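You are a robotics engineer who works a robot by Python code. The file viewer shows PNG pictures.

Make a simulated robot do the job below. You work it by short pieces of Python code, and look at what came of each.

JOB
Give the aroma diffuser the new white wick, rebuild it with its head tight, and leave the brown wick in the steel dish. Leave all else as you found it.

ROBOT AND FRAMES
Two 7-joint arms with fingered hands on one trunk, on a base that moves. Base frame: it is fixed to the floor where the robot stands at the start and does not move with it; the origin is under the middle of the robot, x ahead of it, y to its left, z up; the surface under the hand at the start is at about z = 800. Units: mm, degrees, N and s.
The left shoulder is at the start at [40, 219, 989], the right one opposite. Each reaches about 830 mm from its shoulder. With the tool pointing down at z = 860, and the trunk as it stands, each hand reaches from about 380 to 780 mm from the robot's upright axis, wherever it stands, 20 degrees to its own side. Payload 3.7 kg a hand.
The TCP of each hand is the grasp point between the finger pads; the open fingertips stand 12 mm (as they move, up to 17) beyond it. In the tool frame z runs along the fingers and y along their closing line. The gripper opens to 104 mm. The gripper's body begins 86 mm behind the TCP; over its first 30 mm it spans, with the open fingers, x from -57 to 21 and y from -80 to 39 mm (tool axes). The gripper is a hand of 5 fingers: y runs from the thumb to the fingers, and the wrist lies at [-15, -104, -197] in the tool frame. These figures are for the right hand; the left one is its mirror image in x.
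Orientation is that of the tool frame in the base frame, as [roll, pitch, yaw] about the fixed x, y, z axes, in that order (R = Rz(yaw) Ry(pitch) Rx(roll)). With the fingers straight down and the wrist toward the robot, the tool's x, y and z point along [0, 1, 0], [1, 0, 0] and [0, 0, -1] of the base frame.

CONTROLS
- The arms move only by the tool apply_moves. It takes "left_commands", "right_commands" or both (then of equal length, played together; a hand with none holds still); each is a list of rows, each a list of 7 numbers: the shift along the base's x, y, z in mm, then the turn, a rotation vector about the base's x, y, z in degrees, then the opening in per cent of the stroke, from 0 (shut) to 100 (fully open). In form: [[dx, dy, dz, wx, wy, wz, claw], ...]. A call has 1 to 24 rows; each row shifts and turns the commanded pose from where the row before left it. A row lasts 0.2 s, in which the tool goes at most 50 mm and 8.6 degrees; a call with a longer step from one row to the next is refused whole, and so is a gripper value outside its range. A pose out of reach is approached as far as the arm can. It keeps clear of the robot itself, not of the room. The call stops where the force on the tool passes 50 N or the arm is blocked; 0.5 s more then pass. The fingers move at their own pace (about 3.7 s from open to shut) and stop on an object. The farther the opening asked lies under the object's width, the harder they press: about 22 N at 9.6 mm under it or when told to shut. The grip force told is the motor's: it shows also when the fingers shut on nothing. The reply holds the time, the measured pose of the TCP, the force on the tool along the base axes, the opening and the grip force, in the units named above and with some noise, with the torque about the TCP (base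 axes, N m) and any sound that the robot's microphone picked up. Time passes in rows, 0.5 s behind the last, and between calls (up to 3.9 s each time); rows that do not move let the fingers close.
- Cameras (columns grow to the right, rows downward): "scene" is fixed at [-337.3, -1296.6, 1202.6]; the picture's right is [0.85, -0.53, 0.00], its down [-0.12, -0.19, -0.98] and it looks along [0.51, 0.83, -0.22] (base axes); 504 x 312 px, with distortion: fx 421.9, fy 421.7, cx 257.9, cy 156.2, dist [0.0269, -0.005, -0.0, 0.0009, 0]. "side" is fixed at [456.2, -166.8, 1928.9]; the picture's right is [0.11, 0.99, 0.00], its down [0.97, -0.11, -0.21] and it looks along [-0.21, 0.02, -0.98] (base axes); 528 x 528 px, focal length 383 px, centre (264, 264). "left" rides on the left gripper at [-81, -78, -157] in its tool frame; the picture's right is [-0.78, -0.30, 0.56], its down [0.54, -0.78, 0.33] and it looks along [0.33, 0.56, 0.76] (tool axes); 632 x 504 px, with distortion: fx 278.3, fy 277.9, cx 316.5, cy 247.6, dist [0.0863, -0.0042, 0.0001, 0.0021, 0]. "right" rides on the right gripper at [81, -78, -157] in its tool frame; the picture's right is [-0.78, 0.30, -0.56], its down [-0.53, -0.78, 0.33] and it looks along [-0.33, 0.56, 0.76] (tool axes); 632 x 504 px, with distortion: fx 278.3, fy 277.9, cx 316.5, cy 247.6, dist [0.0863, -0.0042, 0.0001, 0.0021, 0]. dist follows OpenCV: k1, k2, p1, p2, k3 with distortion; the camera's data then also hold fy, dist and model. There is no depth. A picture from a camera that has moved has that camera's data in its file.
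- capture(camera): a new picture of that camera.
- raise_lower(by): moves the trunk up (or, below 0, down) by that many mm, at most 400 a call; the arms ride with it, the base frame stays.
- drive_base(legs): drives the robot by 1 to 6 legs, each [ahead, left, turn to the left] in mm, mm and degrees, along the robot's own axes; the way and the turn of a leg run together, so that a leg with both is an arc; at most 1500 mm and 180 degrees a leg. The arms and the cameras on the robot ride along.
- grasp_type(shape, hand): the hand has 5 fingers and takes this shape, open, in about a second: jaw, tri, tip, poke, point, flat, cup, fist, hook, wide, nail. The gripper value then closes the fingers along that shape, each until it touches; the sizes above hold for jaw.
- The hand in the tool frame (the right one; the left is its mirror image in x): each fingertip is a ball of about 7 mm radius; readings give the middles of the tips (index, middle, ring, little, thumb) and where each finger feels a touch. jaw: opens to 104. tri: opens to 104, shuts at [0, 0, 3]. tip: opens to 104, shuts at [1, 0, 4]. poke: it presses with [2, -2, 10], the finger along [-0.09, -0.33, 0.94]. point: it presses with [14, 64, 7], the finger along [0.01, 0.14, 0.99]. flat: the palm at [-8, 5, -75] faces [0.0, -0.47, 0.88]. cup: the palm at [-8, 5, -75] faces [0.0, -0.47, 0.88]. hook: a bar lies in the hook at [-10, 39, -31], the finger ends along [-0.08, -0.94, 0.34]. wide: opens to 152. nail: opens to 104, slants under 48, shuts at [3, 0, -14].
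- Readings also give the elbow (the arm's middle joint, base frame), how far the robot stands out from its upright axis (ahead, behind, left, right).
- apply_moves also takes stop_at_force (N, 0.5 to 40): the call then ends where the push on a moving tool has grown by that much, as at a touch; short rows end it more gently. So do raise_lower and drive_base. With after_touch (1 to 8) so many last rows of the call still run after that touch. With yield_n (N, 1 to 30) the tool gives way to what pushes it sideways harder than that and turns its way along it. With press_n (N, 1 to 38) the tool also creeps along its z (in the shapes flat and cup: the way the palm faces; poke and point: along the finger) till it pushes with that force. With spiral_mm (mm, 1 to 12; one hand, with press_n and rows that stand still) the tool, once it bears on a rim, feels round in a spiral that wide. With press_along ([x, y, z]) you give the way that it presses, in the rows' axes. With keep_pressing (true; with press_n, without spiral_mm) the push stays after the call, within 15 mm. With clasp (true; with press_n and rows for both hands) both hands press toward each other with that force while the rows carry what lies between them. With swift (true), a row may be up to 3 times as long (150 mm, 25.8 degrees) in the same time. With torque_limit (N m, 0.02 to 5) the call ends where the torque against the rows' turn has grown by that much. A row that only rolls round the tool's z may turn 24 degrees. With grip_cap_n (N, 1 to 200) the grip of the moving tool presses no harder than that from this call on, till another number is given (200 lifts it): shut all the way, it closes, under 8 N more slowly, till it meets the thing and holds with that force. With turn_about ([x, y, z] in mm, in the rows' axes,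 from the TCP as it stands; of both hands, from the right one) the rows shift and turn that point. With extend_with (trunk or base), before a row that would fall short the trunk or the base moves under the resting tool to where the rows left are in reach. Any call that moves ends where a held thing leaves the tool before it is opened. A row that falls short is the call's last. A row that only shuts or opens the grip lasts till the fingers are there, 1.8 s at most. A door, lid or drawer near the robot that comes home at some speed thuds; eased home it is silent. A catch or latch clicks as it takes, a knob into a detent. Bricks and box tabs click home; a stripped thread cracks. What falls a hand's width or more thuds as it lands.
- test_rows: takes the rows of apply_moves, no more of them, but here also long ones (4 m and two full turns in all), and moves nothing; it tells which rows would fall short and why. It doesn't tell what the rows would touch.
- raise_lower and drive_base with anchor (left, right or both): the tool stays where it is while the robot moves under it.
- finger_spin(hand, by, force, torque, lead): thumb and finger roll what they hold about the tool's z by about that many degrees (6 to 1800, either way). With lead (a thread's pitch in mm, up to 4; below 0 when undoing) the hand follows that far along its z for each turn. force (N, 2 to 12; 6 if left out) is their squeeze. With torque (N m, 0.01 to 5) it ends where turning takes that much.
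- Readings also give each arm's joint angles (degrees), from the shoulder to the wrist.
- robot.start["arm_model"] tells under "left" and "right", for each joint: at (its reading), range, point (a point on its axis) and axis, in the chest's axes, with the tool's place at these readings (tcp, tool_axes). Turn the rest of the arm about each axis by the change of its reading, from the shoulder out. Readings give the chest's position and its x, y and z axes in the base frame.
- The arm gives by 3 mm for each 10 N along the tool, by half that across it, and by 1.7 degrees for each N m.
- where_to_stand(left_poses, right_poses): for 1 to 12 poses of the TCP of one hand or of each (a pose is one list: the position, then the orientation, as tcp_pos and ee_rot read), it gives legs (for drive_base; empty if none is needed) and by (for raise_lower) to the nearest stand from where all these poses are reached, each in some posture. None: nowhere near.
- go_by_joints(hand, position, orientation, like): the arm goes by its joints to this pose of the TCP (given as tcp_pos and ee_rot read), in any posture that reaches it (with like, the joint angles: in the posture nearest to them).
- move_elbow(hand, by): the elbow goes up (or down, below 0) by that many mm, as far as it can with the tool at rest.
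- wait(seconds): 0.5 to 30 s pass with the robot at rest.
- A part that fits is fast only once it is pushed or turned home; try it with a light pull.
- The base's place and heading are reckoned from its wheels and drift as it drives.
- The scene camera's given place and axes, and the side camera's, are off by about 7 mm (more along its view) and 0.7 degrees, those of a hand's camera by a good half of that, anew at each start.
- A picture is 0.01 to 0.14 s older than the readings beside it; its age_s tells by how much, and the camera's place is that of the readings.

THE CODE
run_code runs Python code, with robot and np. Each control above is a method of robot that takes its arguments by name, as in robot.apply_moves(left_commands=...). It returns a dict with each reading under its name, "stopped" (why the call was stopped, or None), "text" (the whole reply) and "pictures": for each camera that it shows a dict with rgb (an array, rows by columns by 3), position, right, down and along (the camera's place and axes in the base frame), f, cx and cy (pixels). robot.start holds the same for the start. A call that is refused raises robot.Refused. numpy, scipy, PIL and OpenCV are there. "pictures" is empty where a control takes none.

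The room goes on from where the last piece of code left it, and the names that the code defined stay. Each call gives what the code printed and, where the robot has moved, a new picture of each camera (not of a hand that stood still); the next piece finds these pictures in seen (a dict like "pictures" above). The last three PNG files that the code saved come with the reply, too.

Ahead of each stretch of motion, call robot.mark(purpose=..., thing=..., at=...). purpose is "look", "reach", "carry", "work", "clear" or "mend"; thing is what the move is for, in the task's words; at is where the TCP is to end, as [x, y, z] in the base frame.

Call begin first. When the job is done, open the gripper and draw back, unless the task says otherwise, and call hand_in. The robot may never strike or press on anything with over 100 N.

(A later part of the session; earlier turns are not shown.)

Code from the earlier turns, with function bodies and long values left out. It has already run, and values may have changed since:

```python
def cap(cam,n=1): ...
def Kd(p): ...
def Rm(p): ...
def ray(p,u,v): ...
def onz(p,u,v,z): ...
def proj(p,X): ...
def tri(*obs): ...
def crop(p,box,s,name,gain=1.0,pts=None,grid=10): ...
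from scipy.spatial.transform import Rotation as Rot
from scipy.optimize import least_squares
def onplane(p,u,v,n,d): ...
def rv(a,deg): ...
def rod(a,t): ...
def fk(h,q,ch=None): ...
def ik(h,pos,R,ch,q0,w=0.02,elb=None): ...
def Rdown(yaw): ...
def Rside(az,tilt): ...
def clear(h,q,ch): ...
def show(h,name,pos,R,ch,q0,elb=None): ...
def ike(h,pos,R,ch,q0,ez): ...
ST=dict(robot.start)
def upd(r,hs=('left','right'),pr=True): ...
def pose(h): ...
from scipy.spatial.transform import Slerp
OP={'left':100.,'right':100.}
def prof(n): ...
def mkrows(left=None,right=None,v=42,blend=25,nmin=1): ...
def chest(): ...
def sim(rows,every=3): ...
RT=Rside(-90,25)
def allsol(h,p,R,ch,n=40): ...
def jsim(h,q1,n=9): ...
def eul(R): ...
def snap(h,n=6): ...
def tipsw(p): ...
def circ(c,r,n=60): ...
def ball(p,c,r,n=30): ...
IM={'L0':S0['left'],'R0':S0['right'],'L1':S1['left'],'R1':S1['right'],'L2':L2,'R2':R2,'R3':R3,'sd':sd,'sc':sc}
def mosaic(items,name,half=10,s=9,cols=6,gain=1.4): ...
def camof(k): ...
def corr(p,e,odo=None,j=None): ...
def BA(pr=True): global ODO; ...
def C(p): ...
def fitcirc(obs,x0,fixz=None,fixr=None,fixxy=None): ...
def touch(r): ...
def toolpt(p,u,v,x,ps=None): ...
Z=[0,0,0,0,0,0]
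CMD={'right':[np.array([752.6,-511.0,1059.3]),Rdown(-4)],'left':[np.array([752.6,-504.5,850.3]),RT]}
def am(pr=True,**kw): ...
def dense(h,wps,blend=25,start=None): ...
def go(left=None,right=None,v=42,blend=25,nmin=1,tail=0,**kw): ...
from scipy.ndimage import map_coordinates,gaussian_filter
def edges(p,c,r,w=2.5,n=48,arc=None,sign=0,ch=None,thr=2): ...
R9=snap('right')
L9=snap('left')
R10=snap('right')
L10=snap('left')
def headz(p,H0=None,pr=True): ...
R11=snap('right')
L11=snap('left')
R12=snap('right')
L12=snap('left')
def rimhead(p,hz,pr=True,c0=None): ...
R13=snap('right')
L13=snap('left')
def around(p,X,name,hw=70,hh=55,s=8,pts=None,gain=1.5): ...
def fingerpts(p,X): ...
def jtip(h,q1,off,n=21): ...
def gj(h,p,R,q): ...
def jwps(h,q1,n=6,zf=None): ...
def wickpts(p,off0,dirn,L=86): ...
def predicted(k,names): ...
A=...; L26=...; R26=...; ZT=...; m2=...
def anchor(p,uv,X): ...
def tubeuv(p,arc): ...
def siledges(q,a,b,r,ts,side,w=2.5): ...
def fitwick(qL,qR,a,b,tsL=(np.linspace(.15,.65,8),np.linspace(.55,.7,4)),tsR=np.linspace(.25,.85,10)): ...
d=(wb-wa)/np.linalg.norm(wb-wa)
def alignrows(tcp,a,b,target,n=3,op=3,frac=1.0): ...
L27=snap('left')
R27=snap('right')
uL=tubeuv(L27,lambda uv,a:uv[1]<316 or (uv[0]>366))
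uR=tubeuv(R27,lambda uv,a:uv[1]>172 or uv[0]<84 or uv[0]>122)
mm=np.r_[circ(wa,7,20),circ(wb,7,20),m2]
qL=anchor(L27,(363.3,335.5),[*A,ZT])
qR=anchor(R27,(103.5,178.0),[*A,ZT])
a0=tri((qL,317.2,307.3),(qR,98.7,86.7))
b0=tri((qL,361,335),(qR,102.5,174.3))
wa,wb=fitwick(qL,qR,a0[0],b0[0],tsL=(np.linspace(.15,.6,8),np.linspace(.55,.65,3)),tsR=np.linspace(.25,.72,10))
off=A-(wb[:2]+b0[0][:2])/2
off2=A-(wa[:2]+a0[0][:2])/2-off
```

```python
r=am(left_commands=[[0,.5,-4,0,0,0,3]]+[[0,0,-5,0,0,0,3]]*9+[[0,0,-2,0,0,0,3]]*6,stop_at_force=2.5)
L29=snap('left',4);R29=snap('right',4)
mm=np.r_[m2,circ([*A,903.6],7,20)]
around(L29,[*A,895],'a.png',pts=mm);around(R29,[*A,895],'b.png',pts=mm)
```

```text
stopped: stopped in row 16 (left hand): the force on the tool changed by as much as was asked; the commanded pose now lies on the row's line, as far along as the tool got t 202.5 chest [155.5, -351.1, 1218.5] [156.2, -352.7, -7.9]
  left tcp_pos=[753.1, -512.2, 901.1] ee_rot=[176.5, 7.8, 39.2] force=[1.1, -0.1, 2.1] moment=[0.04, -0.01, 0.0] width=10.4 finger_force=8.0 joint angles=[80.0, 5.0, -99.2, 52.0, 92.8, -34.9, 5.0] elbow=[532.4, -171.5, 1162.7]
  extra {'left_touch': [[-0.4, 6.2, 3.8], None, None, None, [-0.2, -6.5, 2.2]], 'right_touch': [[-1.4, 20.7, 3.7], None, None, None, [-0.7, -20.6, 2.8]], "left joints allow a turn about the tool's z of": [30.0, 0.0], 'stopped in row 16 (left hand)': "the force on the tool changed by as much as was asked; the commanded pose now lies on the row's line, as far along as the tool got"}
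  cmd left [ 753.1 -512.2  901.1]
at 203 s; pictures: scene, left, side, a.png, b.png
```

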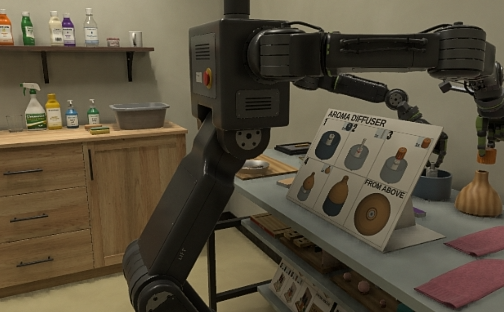

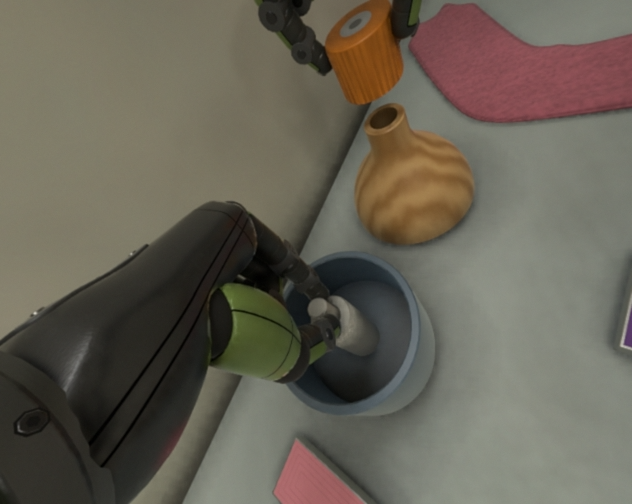

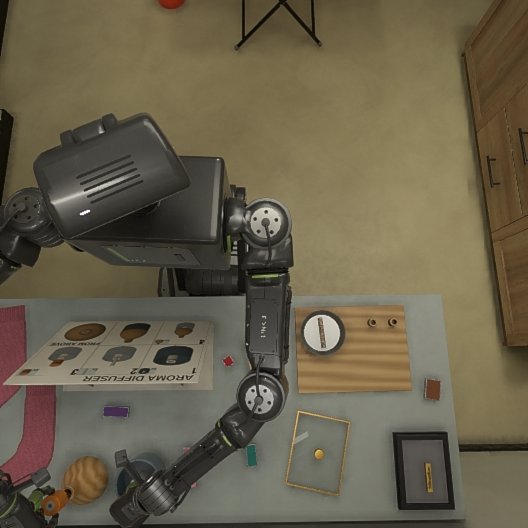

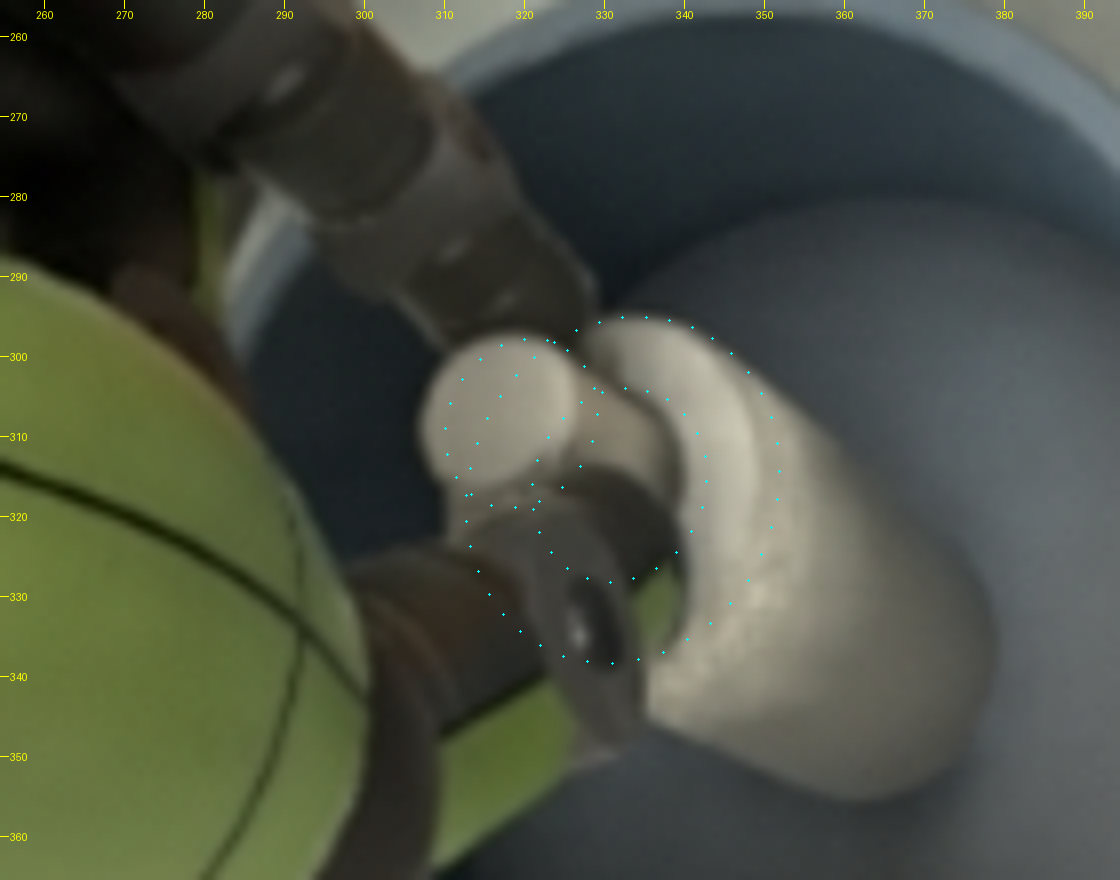

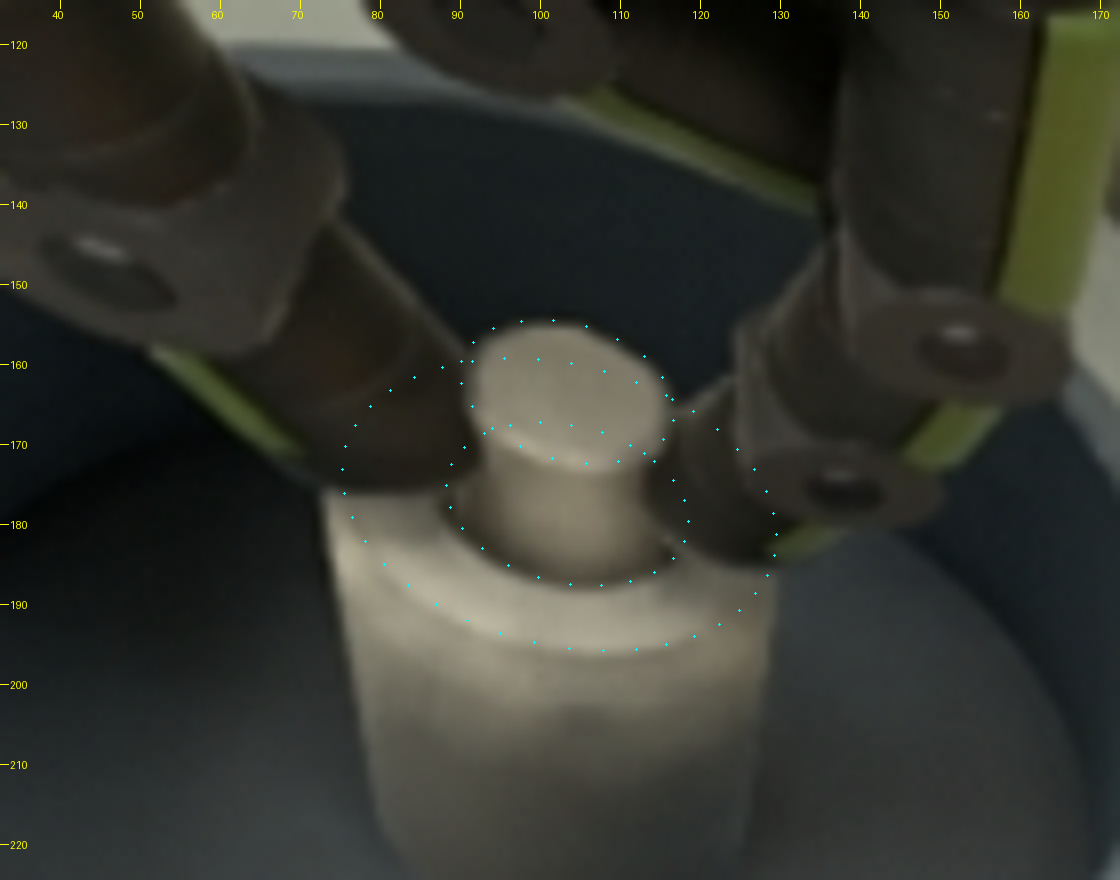

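```python
robot.mark(purpose='clear',thing='white wick',at=[753,-500,935])
r=am(left_commands=[Z+[36]])
TK=np.array([752.3,-503.3,850.5])
Rc=CMD['left'][1];Rmid=Slerp([0,1],Rot.from_matrix([Rc,RT]))(.12).as_matrix()
wps=[([753,-505,932],Rmid,50),([752.5,-455,915],RT,100)]
sim(mkrows(left=wps+[(TK,RT,100)],v=44,blend=10),1)
```

```text
stopped: None t 204.0 chest [155.5, -351.1, 1218.5] [156.2, -352.7, -7.9]
  left tcp_pos=[753.1, -512.1, 900.7] ee_rot=[176.5, 7.8, 39.2] force=[-0.2, 0.0, 0.9] moment=[-0.05, -0.01, -0.03] width=38.9 finger_force=0.0 joint angles=[80.0, 5.0, -99.2, 52.0, 92.7, -34.9, 5.0] elbow=[528.0, -172.3, 1160.5]
  extra {'left_mean force': [0.03, 0.18, 0.39], 'right_mean force': [-0.03, 0.1, -0.35], 'right_touch': [[-0.8, 20.0, 3.8], None, None, None, [-1.3, -21.0, 3.0]], "left joints allow a turn about the tool's z of": [30.0, 0.0]}
  cmd left [ 753.1 -512.2  901.1]
left 0 [ 753. -510.  911.] 0.0 [ 80.   7. -99.  55.  93. -34.   8.] [ 536. -164. 1164.] (np.float64(142.0), 154)
left 1 [ 753. -505.  928.] 0.0 [ 81.  10. -98.  59.  93. -33.  13.] [ 538. -146. 1169.] (np.float64(153.0), 159)
left 2 [ 753. -500.  930.] 0.0 [ 80.  13. -98.  62.  92. -29.  19.] [ 537. -129. 1164.] (np.float64(155.0), 162)
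left 3 [ 753. -494.  928.] 0.0 [ 79.  16. -97.  64.  92. -25.  24.] [ 534. -114. 1157.] (np.float64(155.0), 164)
left 4 [ 753. -489.  926.] 0.0 [ 77.  19. -97.  67.  90. -21.  31.] [ 531. -100. 1149.] (np.float64(156.0), 166)
left 5 [ 753. -484.  924.] 0.0 [ 76.  21. -97.  69.  87. -17.  39.] [ 527.  -87. 1142.] (np.float64(156.0), 167)
left 6 [ 753. -478.  922.] 0.0 [ 73.  23. -96.  71.  81. -14.  49.] [ 522.  -75. 1130.] (np.float64(156.0), 167)
left 7 [ 753. -473.  921.] 0.0 [ 68.  25. -90.  73.  71. -13.  59.] [ 511.  -64. 1108.] (np.float64(154.0), 166)
left 8 [ 753. -467.  919.] 0.0 [ 61.  26. -81.  74.  62. -14.  66.] [ 497.  -56. 1080.] (np.float64(154.0), 165)
left 9 [ 753. -462.  917.] 0.0 [ 54.  26. -73.  76.  54. -15.  73.] [ 479.  -51. 1053.] (np.float64(154.0), 163)
left 10 [ 753. -457.  915.] 0.0 [ 47.  25. -65.  77.  48. -15.  77.] [ 460.  -52. 1026.] (np.float64(154.0), 161)
left 11 [ 752. -473.  890.] 0.0 [ 45.  21. -64.  72.  46. -12.  77.] [ 454.  -74. 1011.] (np.float64(149.0), 165)
left 12 [ 752. -493.  863.] 0.0 [ 45.  17. -66.  64.  46.  -8.  76.] [ 456.  -98. 1006.] (np.float64(143.0), 175)
left 13 [ 752. -503.  850.] 0.0 [ 45.  14. -68.  60.  47.  -5.  76.] [ 458. -112. 1006.] (np.float64(139.0), 181)
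every row is in reach
left fingertips at the last pose, as now bent (base frame): [[777.0, -508.0, 848.0], [747.0, -458.0, 863.0], [744.0, -443.0, 851.0], [743.0, -432.0, 843.0], [724.0, -507.0, 849.0]]
at 204 s; pictures: scene, left, side
```

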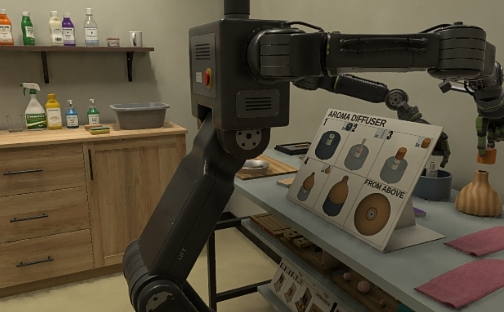

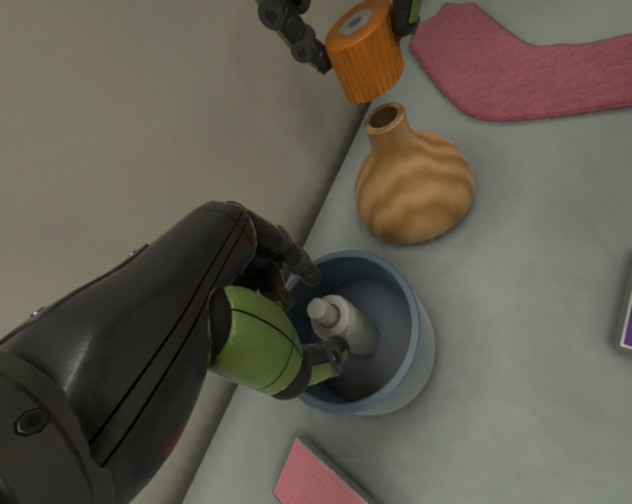

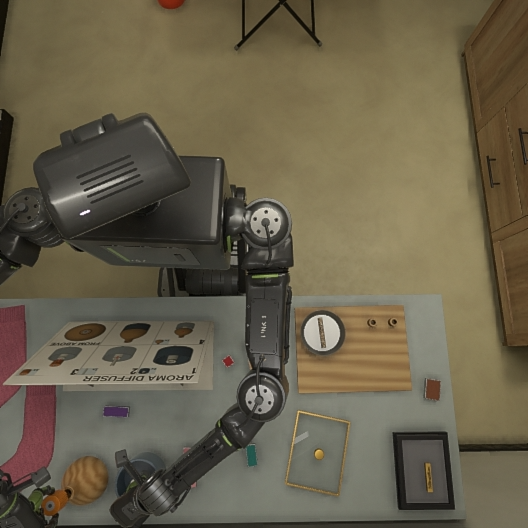

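```python
robot.mark(purpose='reach',thing='diffuser tank',at=[float(x) for x in TK])
wps=[([753,-505,932],Rmid,50),([752.5,-455,920],RT,100)]
r=go(left=wps,v=44,blend=10)
if not r['stopped']:
    upd(robot.grasp_type(shape='wide',hand='left'),['left']);OP['left']=100
    print(clear('left',np.array(ST['left_joint angles']),chest()))
    L30=snap('left',4);R30=snap('right',4)
    around(L30,[*A,895],'a.png',pts=mm);around(R30,[*A,895],'b.png',pts=mm)
    CMD['left'][0]=(CMD['left'][0]+pose('left')[0])/2
    robot.mark(purpose='carry',thing='diffuser head',at=[753.3,-510.7,945])
    r=go(left=[(TK,RT,100)],right=[([753.3,-530,958],None,32),([753.3,-510.7,945],None,32)],v=22,blend=10)
    L31=snap('left');R31=snap('right');IM['L31']=L31;IM['R31']=R31
    crop(L31,(250,130,550,400),3.5,'c.png',1.5,grid=20,pts=proj(C(L31),mm))
```

```text
stopped: None t 207.5 chest [155.3, -351.0, 1219.2] [156.2, -352.7, -7.9]
  left tcp_pos=[751.2, -455.3, 919.1] ee_rot=[-179.5, 64.8, 90.5] force=[0.4, -0.9, 0.4] moment=[0.0, -0.03, 0.03] width=91.5 finger_force=0.0 joint angles=[47.2, 25.8, -64.5, 78.3, 43.0, -15.7, 84.2] elbow=[454.2, -47.1, 1027.3]
  extra {'right_touch': [[-0.8, 20.3, 4.5], None, None, None, [-1.2, -21.3, 3.8]], "left joints allow a turn about the tool's z of": [70.0, -120.0]}
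  cmd left [ 752.5 -455.   920. ]
stopped: None t 208.6 chest [155.4, -351.0, 1219.2] [156.2, -352.7, -7.9]
  left tcp_pos=[751.3, -455.4, 919.1] ee_rot=[-179.5, 64.8, 90.5] force=[0.0, -0.2, -0.4] moment=[-0.02, -0.02, 0.0] width=150.0 finger_force=0.0 joint angles=[47.3, 25.8, -64.6, 78.3, 43.0, -15.7, 84.1] elbow=[454.2, -47.1, 1027.3]
  extra {'right_touch': [[-0.4, 20.0, 3.4], None, None, None, [-1.5, -20.5, 3.0]]}
(np.float64(150.0), 160)
stopped: None t 211.1 chest [155.4, -352.3, 1219.5] [156.2, -352.7, -7.9]
  left tcp_pos=[751.3, -502.5, 849.3] ee_rot=[-179.5, 64.8, 90.5] force=[-0.1, 1.3, -0.2] moment=[-0.06, 0.02, -0.01] width=150.8 finger_force=0.0 joint angles=[45.8, 14.2, -68.6, 60.4, 42.8, -5.8, 80.4] elbow=[456.2, -106.8, 1008.5]
  right tcp_pos=[753.4, -506.3, 942.7] ee_rot=[180.0, 0.3, 101.9] force=[0.1, -0.1, -0.3] moment=[-0.01, -0.02, 0.03] width=37.7 finger_force=4.5 joint angles=[88.7, 26.0, -102.6, 79.5, -116.3, 48.1, -132.8] elbow=[439.2, -733.4, 1207.8]
  extra {'right_touch': [[-1.1, 19.4, 4.7], None, None, None, [-0.7, -20.6, 4.0]], "left joints allow a turn about the tool's z of": [40.0, -100.0], "right joints allow a turn about the tool's z of": [100.0, -20.0]}
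  cmd left [ 752.3 -503.3  850.5]
  cmd right [ 753.3 -510.7  945. ]
at 211 s; pictures: scene, right, left, side, a.png, b.png, c.png
```

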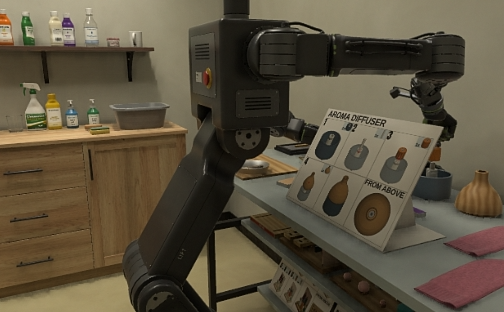

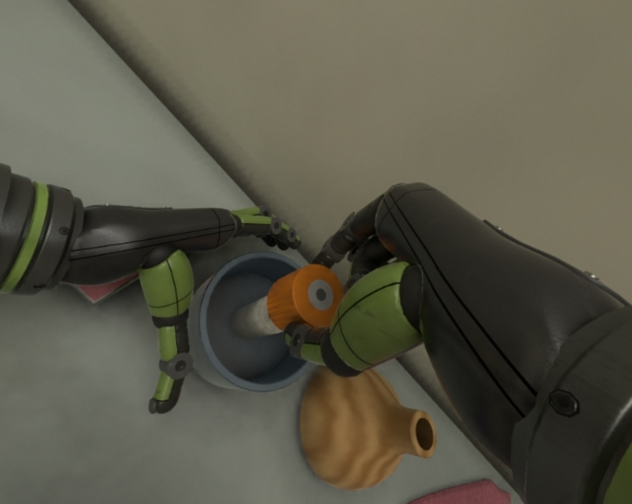

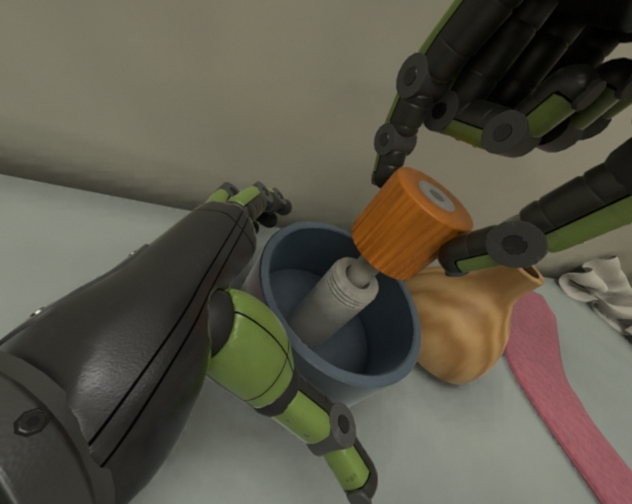

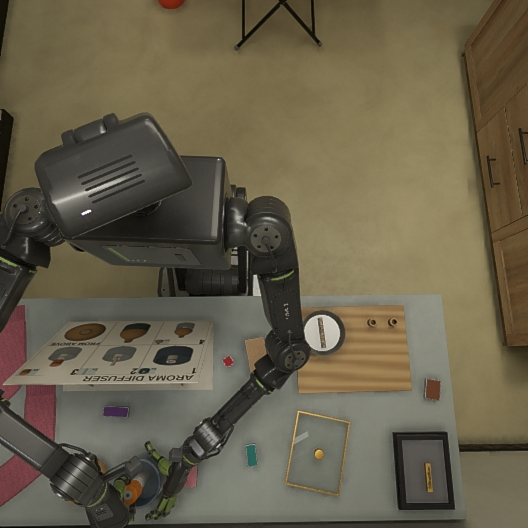

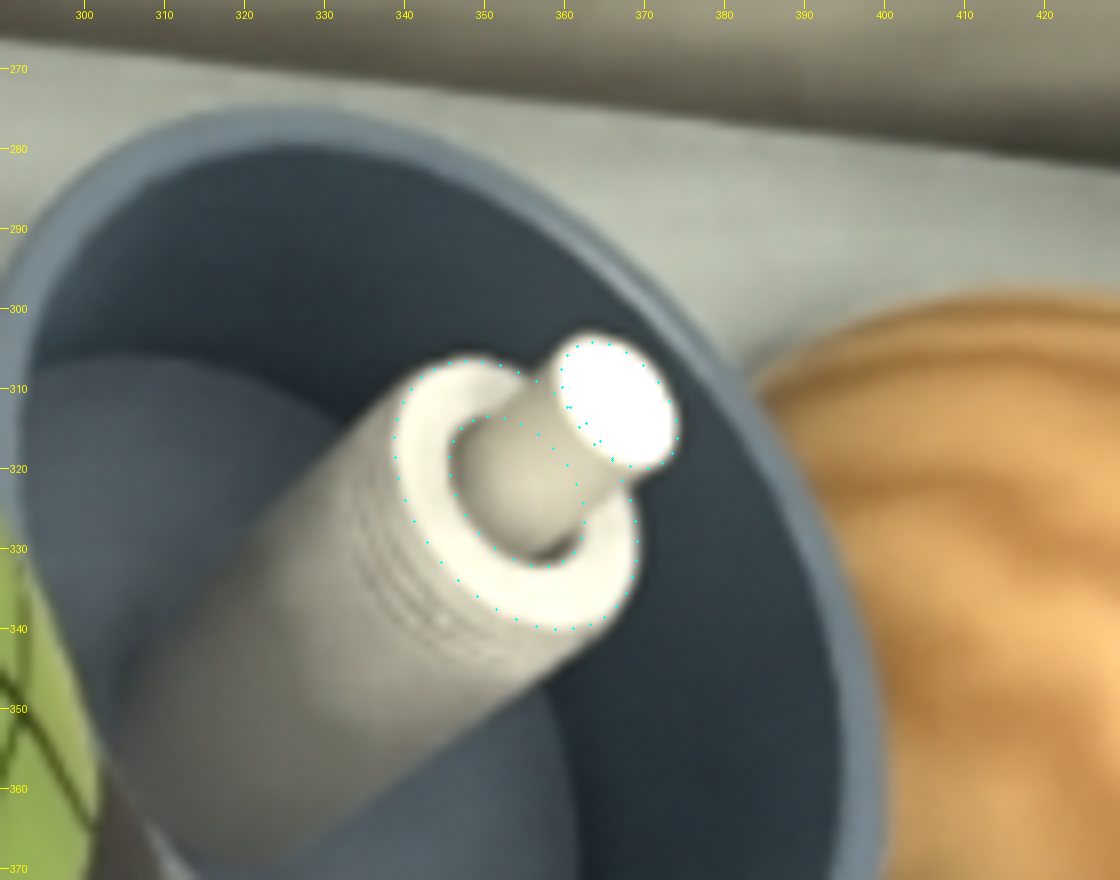

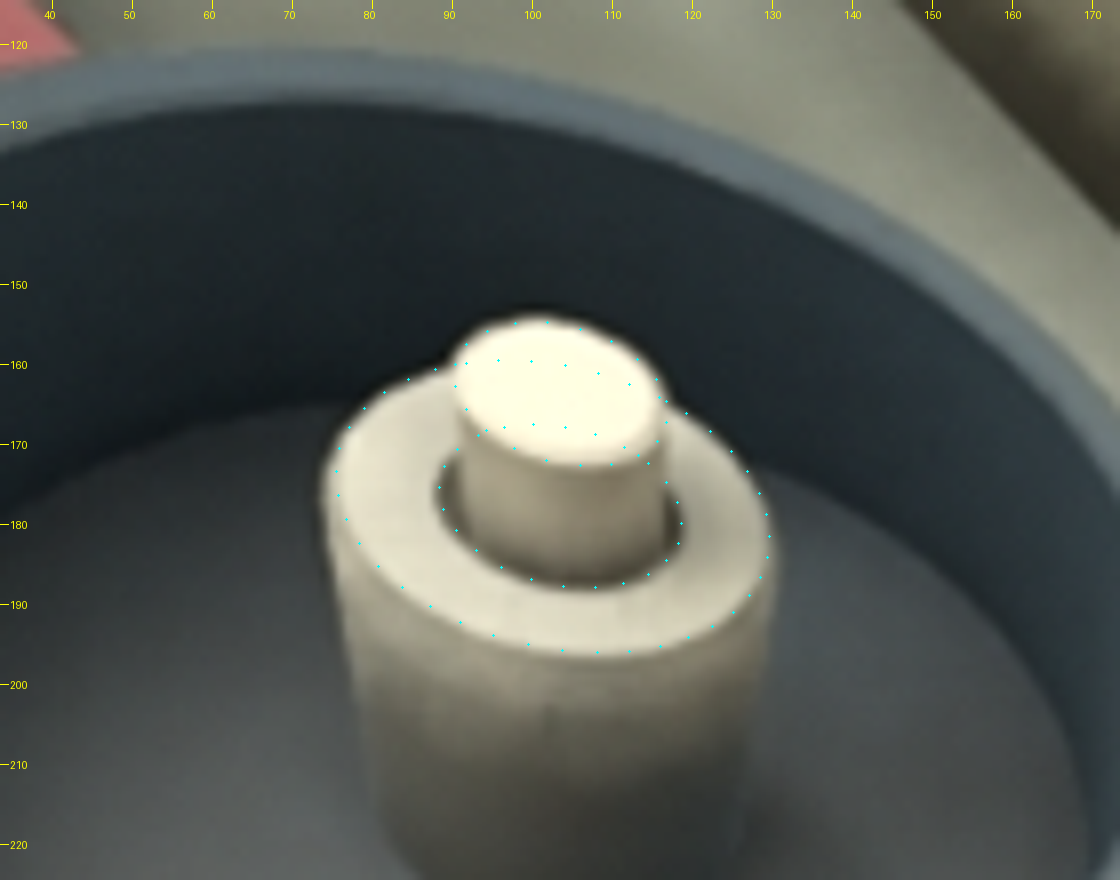

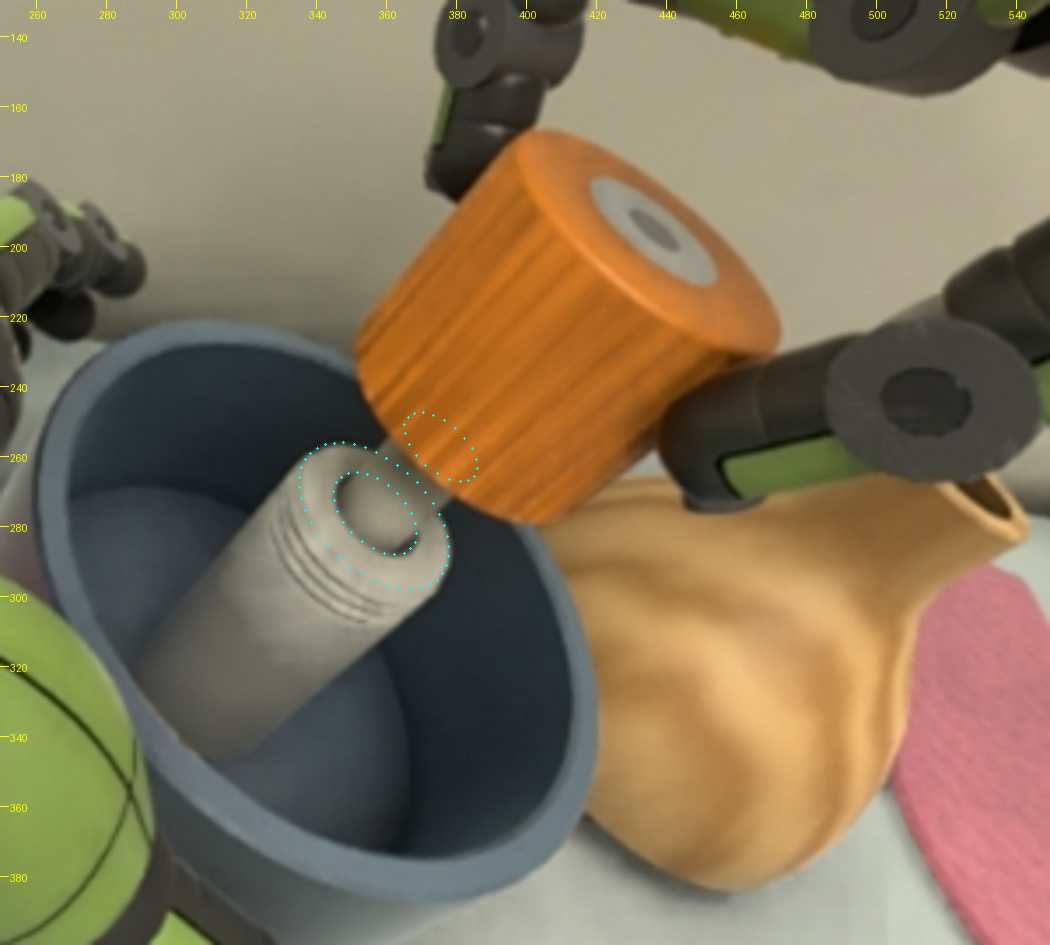

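```python
robot.mark(purpose='work',thing='diffuser tank (hold)',at=[752,-503,850])
r=am(left_commands=[[.6,-.3,1,0,0,0,92],Z+[70],Z+[70],Z+[70]],grip_cap_n=14);print(ST['right_tcp_pos'],ST['right_ee_rot'])
L32=snap('left');R32=snap('right');IM['L32']=L32;IM['R32']=R32
def rimfit(p):
    q=C(p);x=np.array([*A,872.0,52.2])
    arc=(lambda uv,a:(uv[1]<282 and uv[0]<335) or (uv[0]>320 and uv[1]>312)) if p['hand']=='left' else (lambda uv,a:uv[0]<285)
    for w in(3.5,2.5,1.5):
        e=edges(q,x[:3],x[3],w,72,arc,ch=[.5,.5,.5]);x,rm=fitcirc([(q,e)],x,fixz=872.0)
    return proj(q,x[:3])[0]
def headpos(pl,pr,z):
    qL=anchor(pl,rimfit(pl),[*A,872.]);qR=anchor(pr,rimfit(pr),[*A,872.])
    uL=headz(pl,[*A,z])[0];uR=headz(pr,[*A,z])[0];X,e=tri((qL,*uL),(qR,*uR))
    print('head-top rel',(X-[*A,872]).round(2),e,uL,uR);return X,qL,qR
for pl,pr_,z in((L9,R9,911),(L10,R10,911),(L11,R11,912),(L12,R12,916),(L13,R13,924),(L32,R32,951)): X,qL,qR=headpos(pl,pr_,z)
hm=np.r_[circ(X,21),circ(X-[0,0,36],21),m2]
crop(L32,(300,150,500,330),5.5,'a.png',1.5,grid=20,pts=proj(qL,hm));crop(R32,(200,230,370,400),6,'b.png',1.5,pts=proj(qR,hm))
```

```text
stopped: None t 213.2 chest [155.7, -350.3, 1218.9] [156.3, -352.7, -7.9]
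  left tcp_pos=[756.0, -499.6, 851.7] ee_rot=[-179.9, 64.8, 90.3] force=[6.3, 3.1, 0.6] moment=[-0.06, 0.01, 0.01] width=108.9 finger_force=8.3 joint angles=[46.1, 14.5, -68.7, 60.4, 43.0, -5.7, 80.5] elbow=[456.0, -105.7, 1008.0]
  extra {'left_mean force': [3.74, 2.38, 0.69], 'left_touch': [[-9.0, 47.5, -23.2], [9.6, 55.1, 4.6], [26.4, 52.1, 3.4], None, [-0.6, -57.0, -0.5]], 'right_mean force': [-0.29, -0.07, -0.09], 'right_touch': [[-1.1, 20.1, 4.1], None, None, None, [-0.9, -21.0, 3.0]], "left joints allow a turn about the tool's z of": [40.0, -90.0]}
  cmd left [ 752.9 -503.6  851.5]
[753.9, -506.4, 942.4] [180.0, 0.3, 101.9]
head-top rel [-0.31  0.26 38.6 ] [0.2, 0.2] [380.61 253.47] [292.23 302.37]
head-top rel [-0.51  0.36 38.7 ] [0.2, 0.2] [381.08 253.41] [318.12 292.11]
head-top rel [-0.11 -0.14 39.5 ] [0.2, 0.2] [383.39 251.34] [316.65 292.01]
head-top rel [-0.51  0.26 43.8 ] [0.1, 0.1] [389.57 248.54] [315.88 293.06]
head-top rel [ 0.49 -1.14 50.7 ] [0.1, 0.1] [399.31 239.39] [319.97 294.62]
head-top rel [-1.00e-02  2.16e+00  7.88e+01] [0.2, 0.2] [440.64 203.07] [320.3  294.46]
at 213 s; pictures: scene, left, side, a.png, b.png
```

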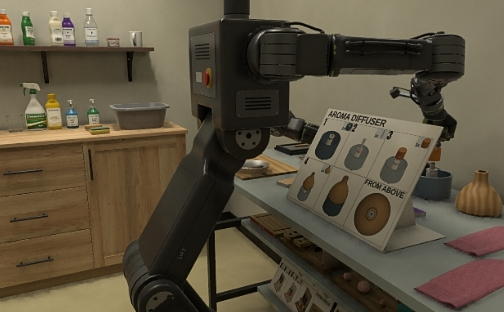

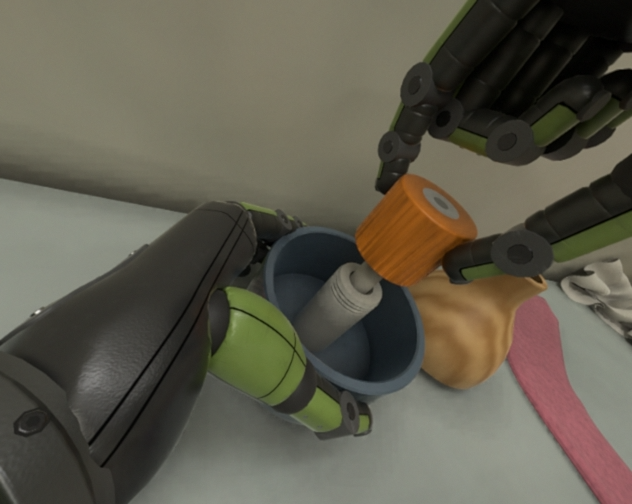

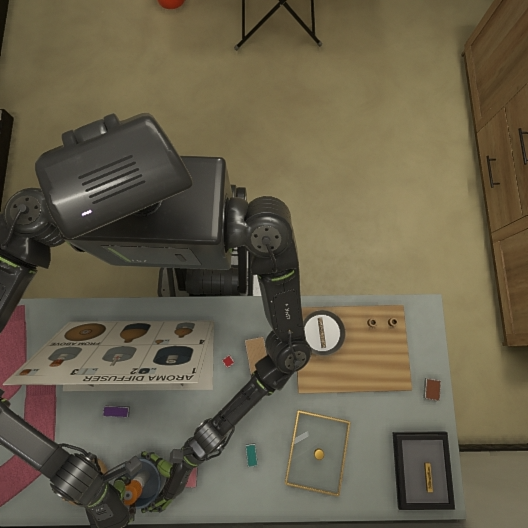

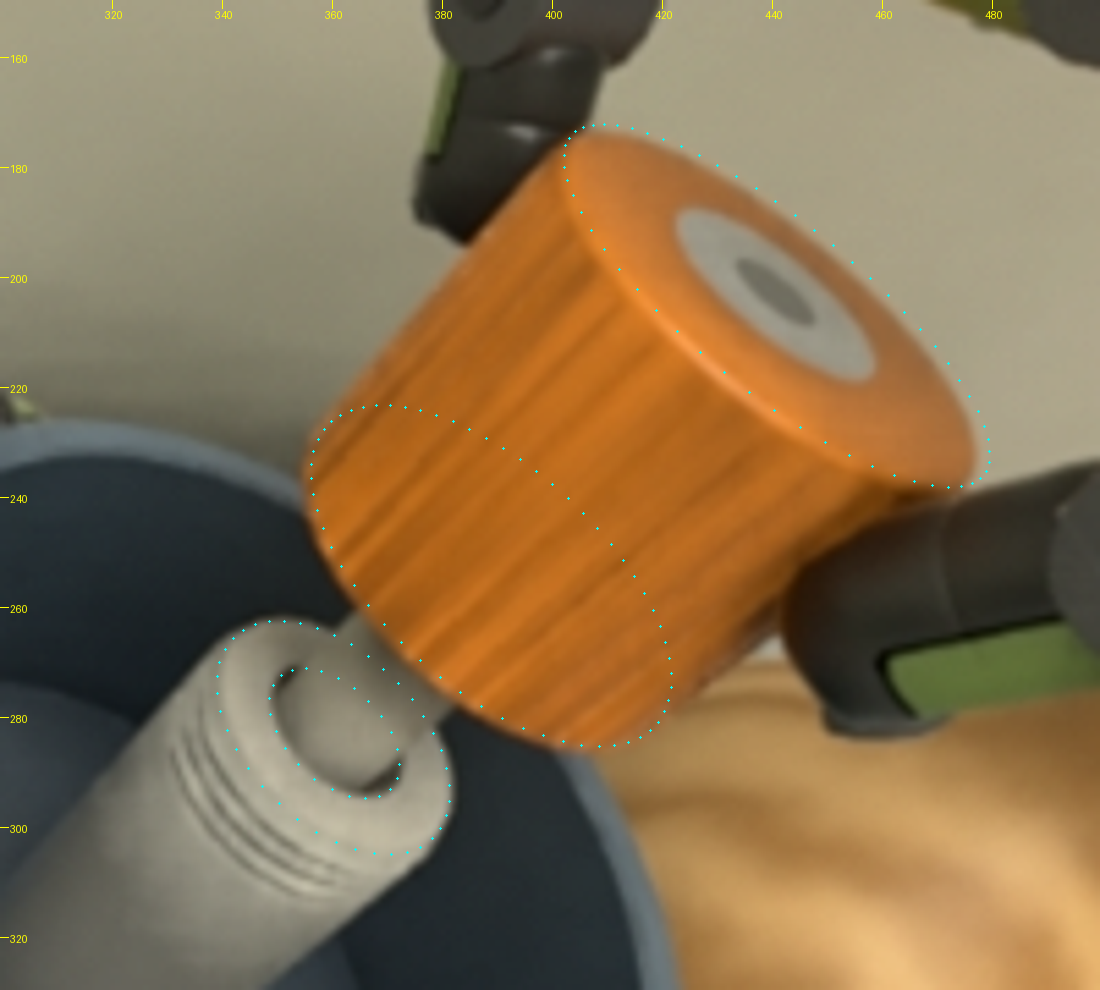

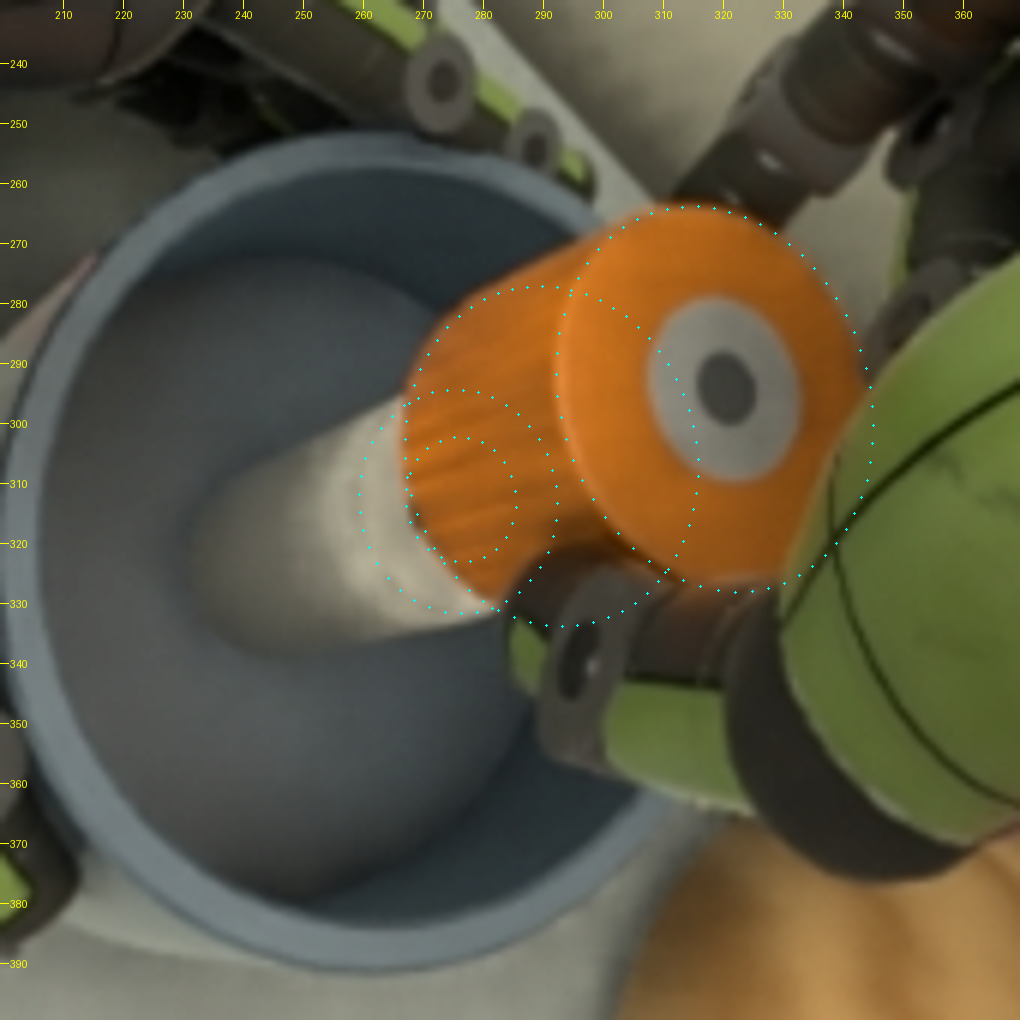

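```python
robot.mark(purpose='carry',thing='diffuser head',at=[753.3,-508.5,908])
CMD['right']=list(pose('right'))
r=am(left_commands=[[2,1,0,0,0,0,66]]+[Z+[66]]*7,right_commands=[[-.4,-2,-2,0,0,0,32]]+[[0,0,-5,0,0,0,32]]*5+[[0,0,-1,0,0,0,32],Z+[32]],stop_at_force=4)
L33=snap('left');R33=snap('right');X,qL,qR=headpos(L33,R33,923)
hm=np.r_[circ(X,21),circ(X-[0,0,36],21),m2]
crop(L33,(280,190,460,350),6,'a.png',1.5,grid=20,pts=proj(qL,hm))
```

```text
stopped: stopped in row 4 (left hand): the force on the tool changed by as much as was asked; the commanded pose now lies on the row's line, as far along as the tool got t 214.4 chest [154.3, -350.2, 1219.9] [156.2, -352.8, -7.9]
  left tcp_pos=[755.6, -500.0, 851.2] ee_rot=[179.9, 64.8, 90.2] force=[-0.3, 2.9, 1.4] moment=[-0.02, -0.08, 0.1] width=109.1 finger_force=14.0 joint angles=[46.5, 14.4, -69.3, 59.7, 43.5, -5.1, 80.5] elbow=[455.7, -109.4, 1011.2]
  right tcp_pos=[752.3, -510.2, 935.9] ee_rot=[180.0, 0.3, 101.9] force=[-0.2, -0.3, -0.5] moment=[0.04, 0.01, 0.03] width=37.7 finger_force=4.0 joint angles=[88.0, 26.4, -102.9, 79.5, -117.0, 47.3, -132.7] elbow=[432.7, -733.9, 1205.2]
  extra {'left_touch': [[-8.0, 48.2, -21.8], [9.6, 53.8, 4.6], [26.3, 51.2, 2.3], None, [-0.6, -58.2, -1.5]], 'right_touch': [[-0.7, 20.2, 3.9], None, None, None, [-0.9, -21.8, 3.0]], "left joints allow a turn about the tool's z of": [40.0, -90.0], "right joints allow a turn about the tool's z of": [100.0, -20.0], 'stopped in row 4 (left hand)': "the force on the tool changed by as much as was asked; the commanded pose now lies on the row's line, as far along as the tool got"}
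  cmd left [ 755.6 -500.   851.2]
  cmd right [ 752.3 -510.2  935.9]
head-top rel [-1.01 -2.24 70.8 ] [0.6, 0.6] [434.68 217.56] [320.32 294.48]
at 214 s; pictures: scene, right, side, a.png
```

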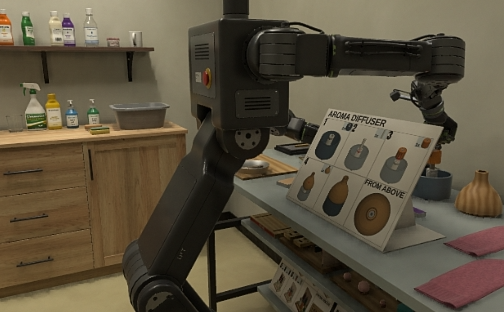

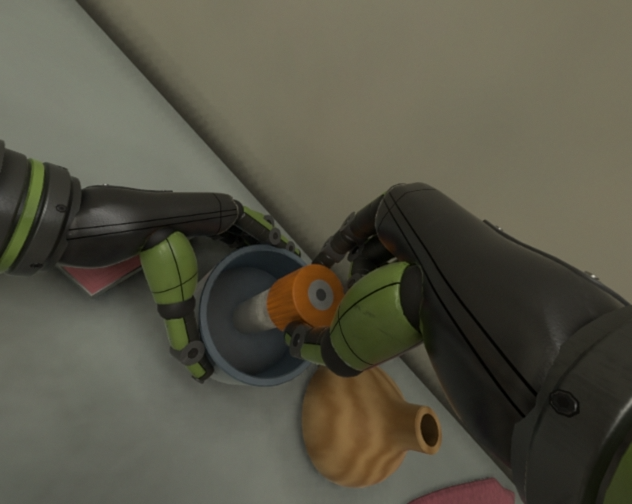

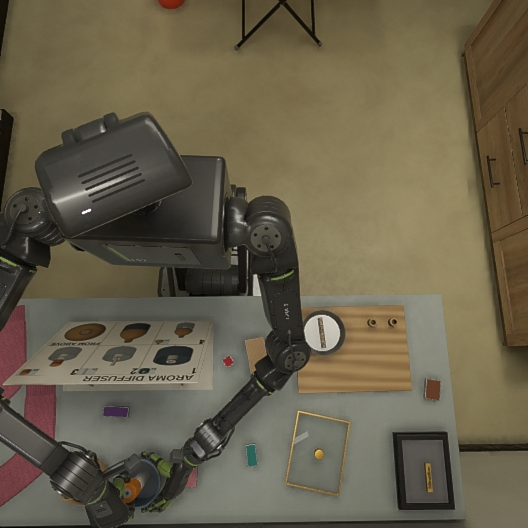

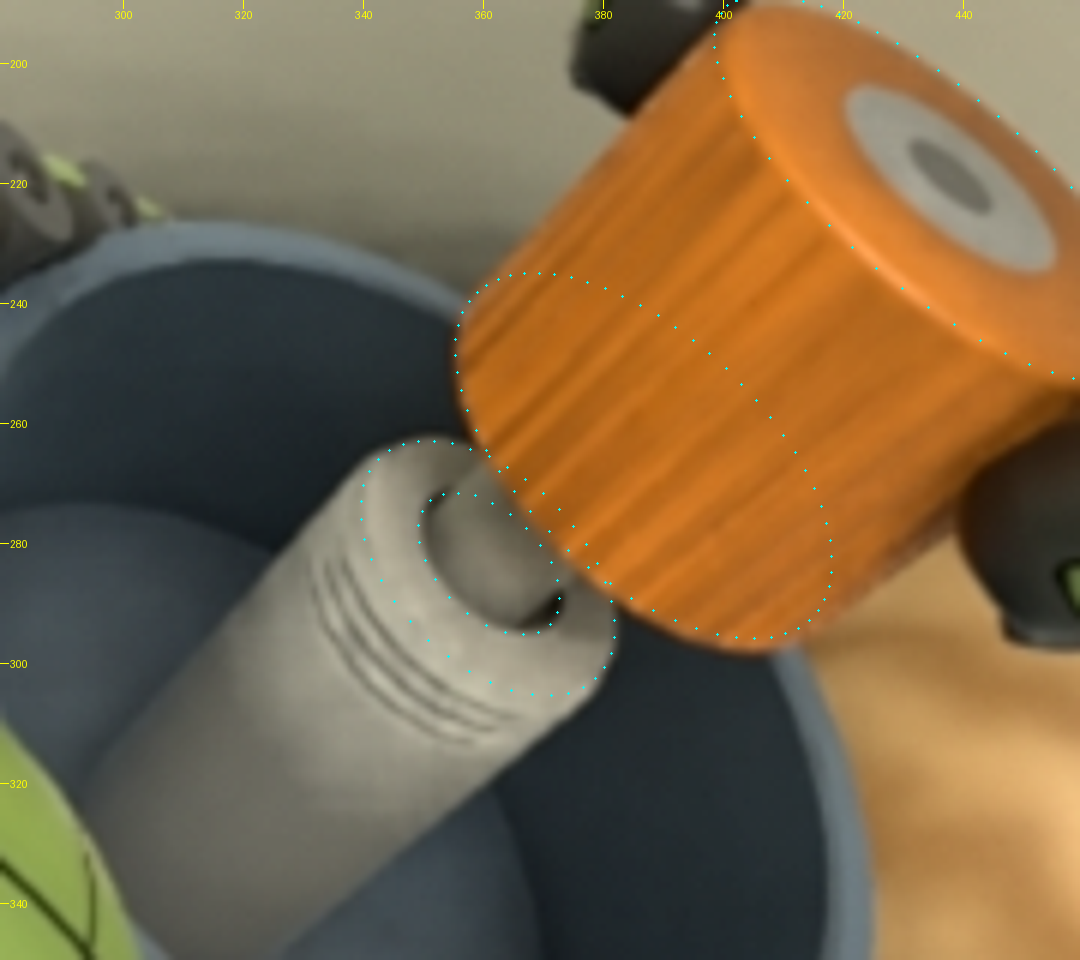

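```python
r=am(right_commands=[[.3,1.0,-3,0,0,0,32]]+[[0,0,-5,0,0,0,32]]*3+[[0,0,-1,0,0,0,32],Z+[32]],stop_at_force=2.5)
L34=snap('left');R34=snap('right');X,qL,qR=headpos(L34,R34,923)
hm=np.r_[circ(X,21),circ(X-[0,0,36],21),m2]
crop(L34,(280,190,460,350),6,'a.png',1.5,grid=20,pts=proj(qL,hm))
```

```text
stopped: None t 216.2 chest [154.5, -350.1, 1219.9] [156.3, -352.7, -7.9]
  right tcp_pos=[751.2, -508.7, 917.3] ee_rot=[180.0, 0.3, 101.9] force=[-0.7, 0.4, -0.3] moment=[-0.02, 0.04, 0.01] width=37.7 finger_force=4.4 joint angles=[86.1, 25.8, -103.4, 78.5, -118.9, 45.9, -131.6] elbow=[437.1, -729.6, 1192.3]
  extra {'left_touch': [[-6.6, 47.6, -21.1], [10.9, 53.7, 4.6], [26.3, 51.2, 2.2], None, [-0.8, -57.8, -2.0]], 'right_touch': [[-0.7, 19.7, 4.1], None, None, None, [-1.1, -19.9, 2.8]], "right joints allow a turn about the tool's z of": [100.0, -20.0]}
  cmd right [ 752.6 -509.2  916.9]
head-top rel [-3.01  0.76 53.9 ] [0.0, 0.0] [408.99 244.5 ] [320.3  294.48]
at 216 s; pictures: scene, right, side, a.png
```

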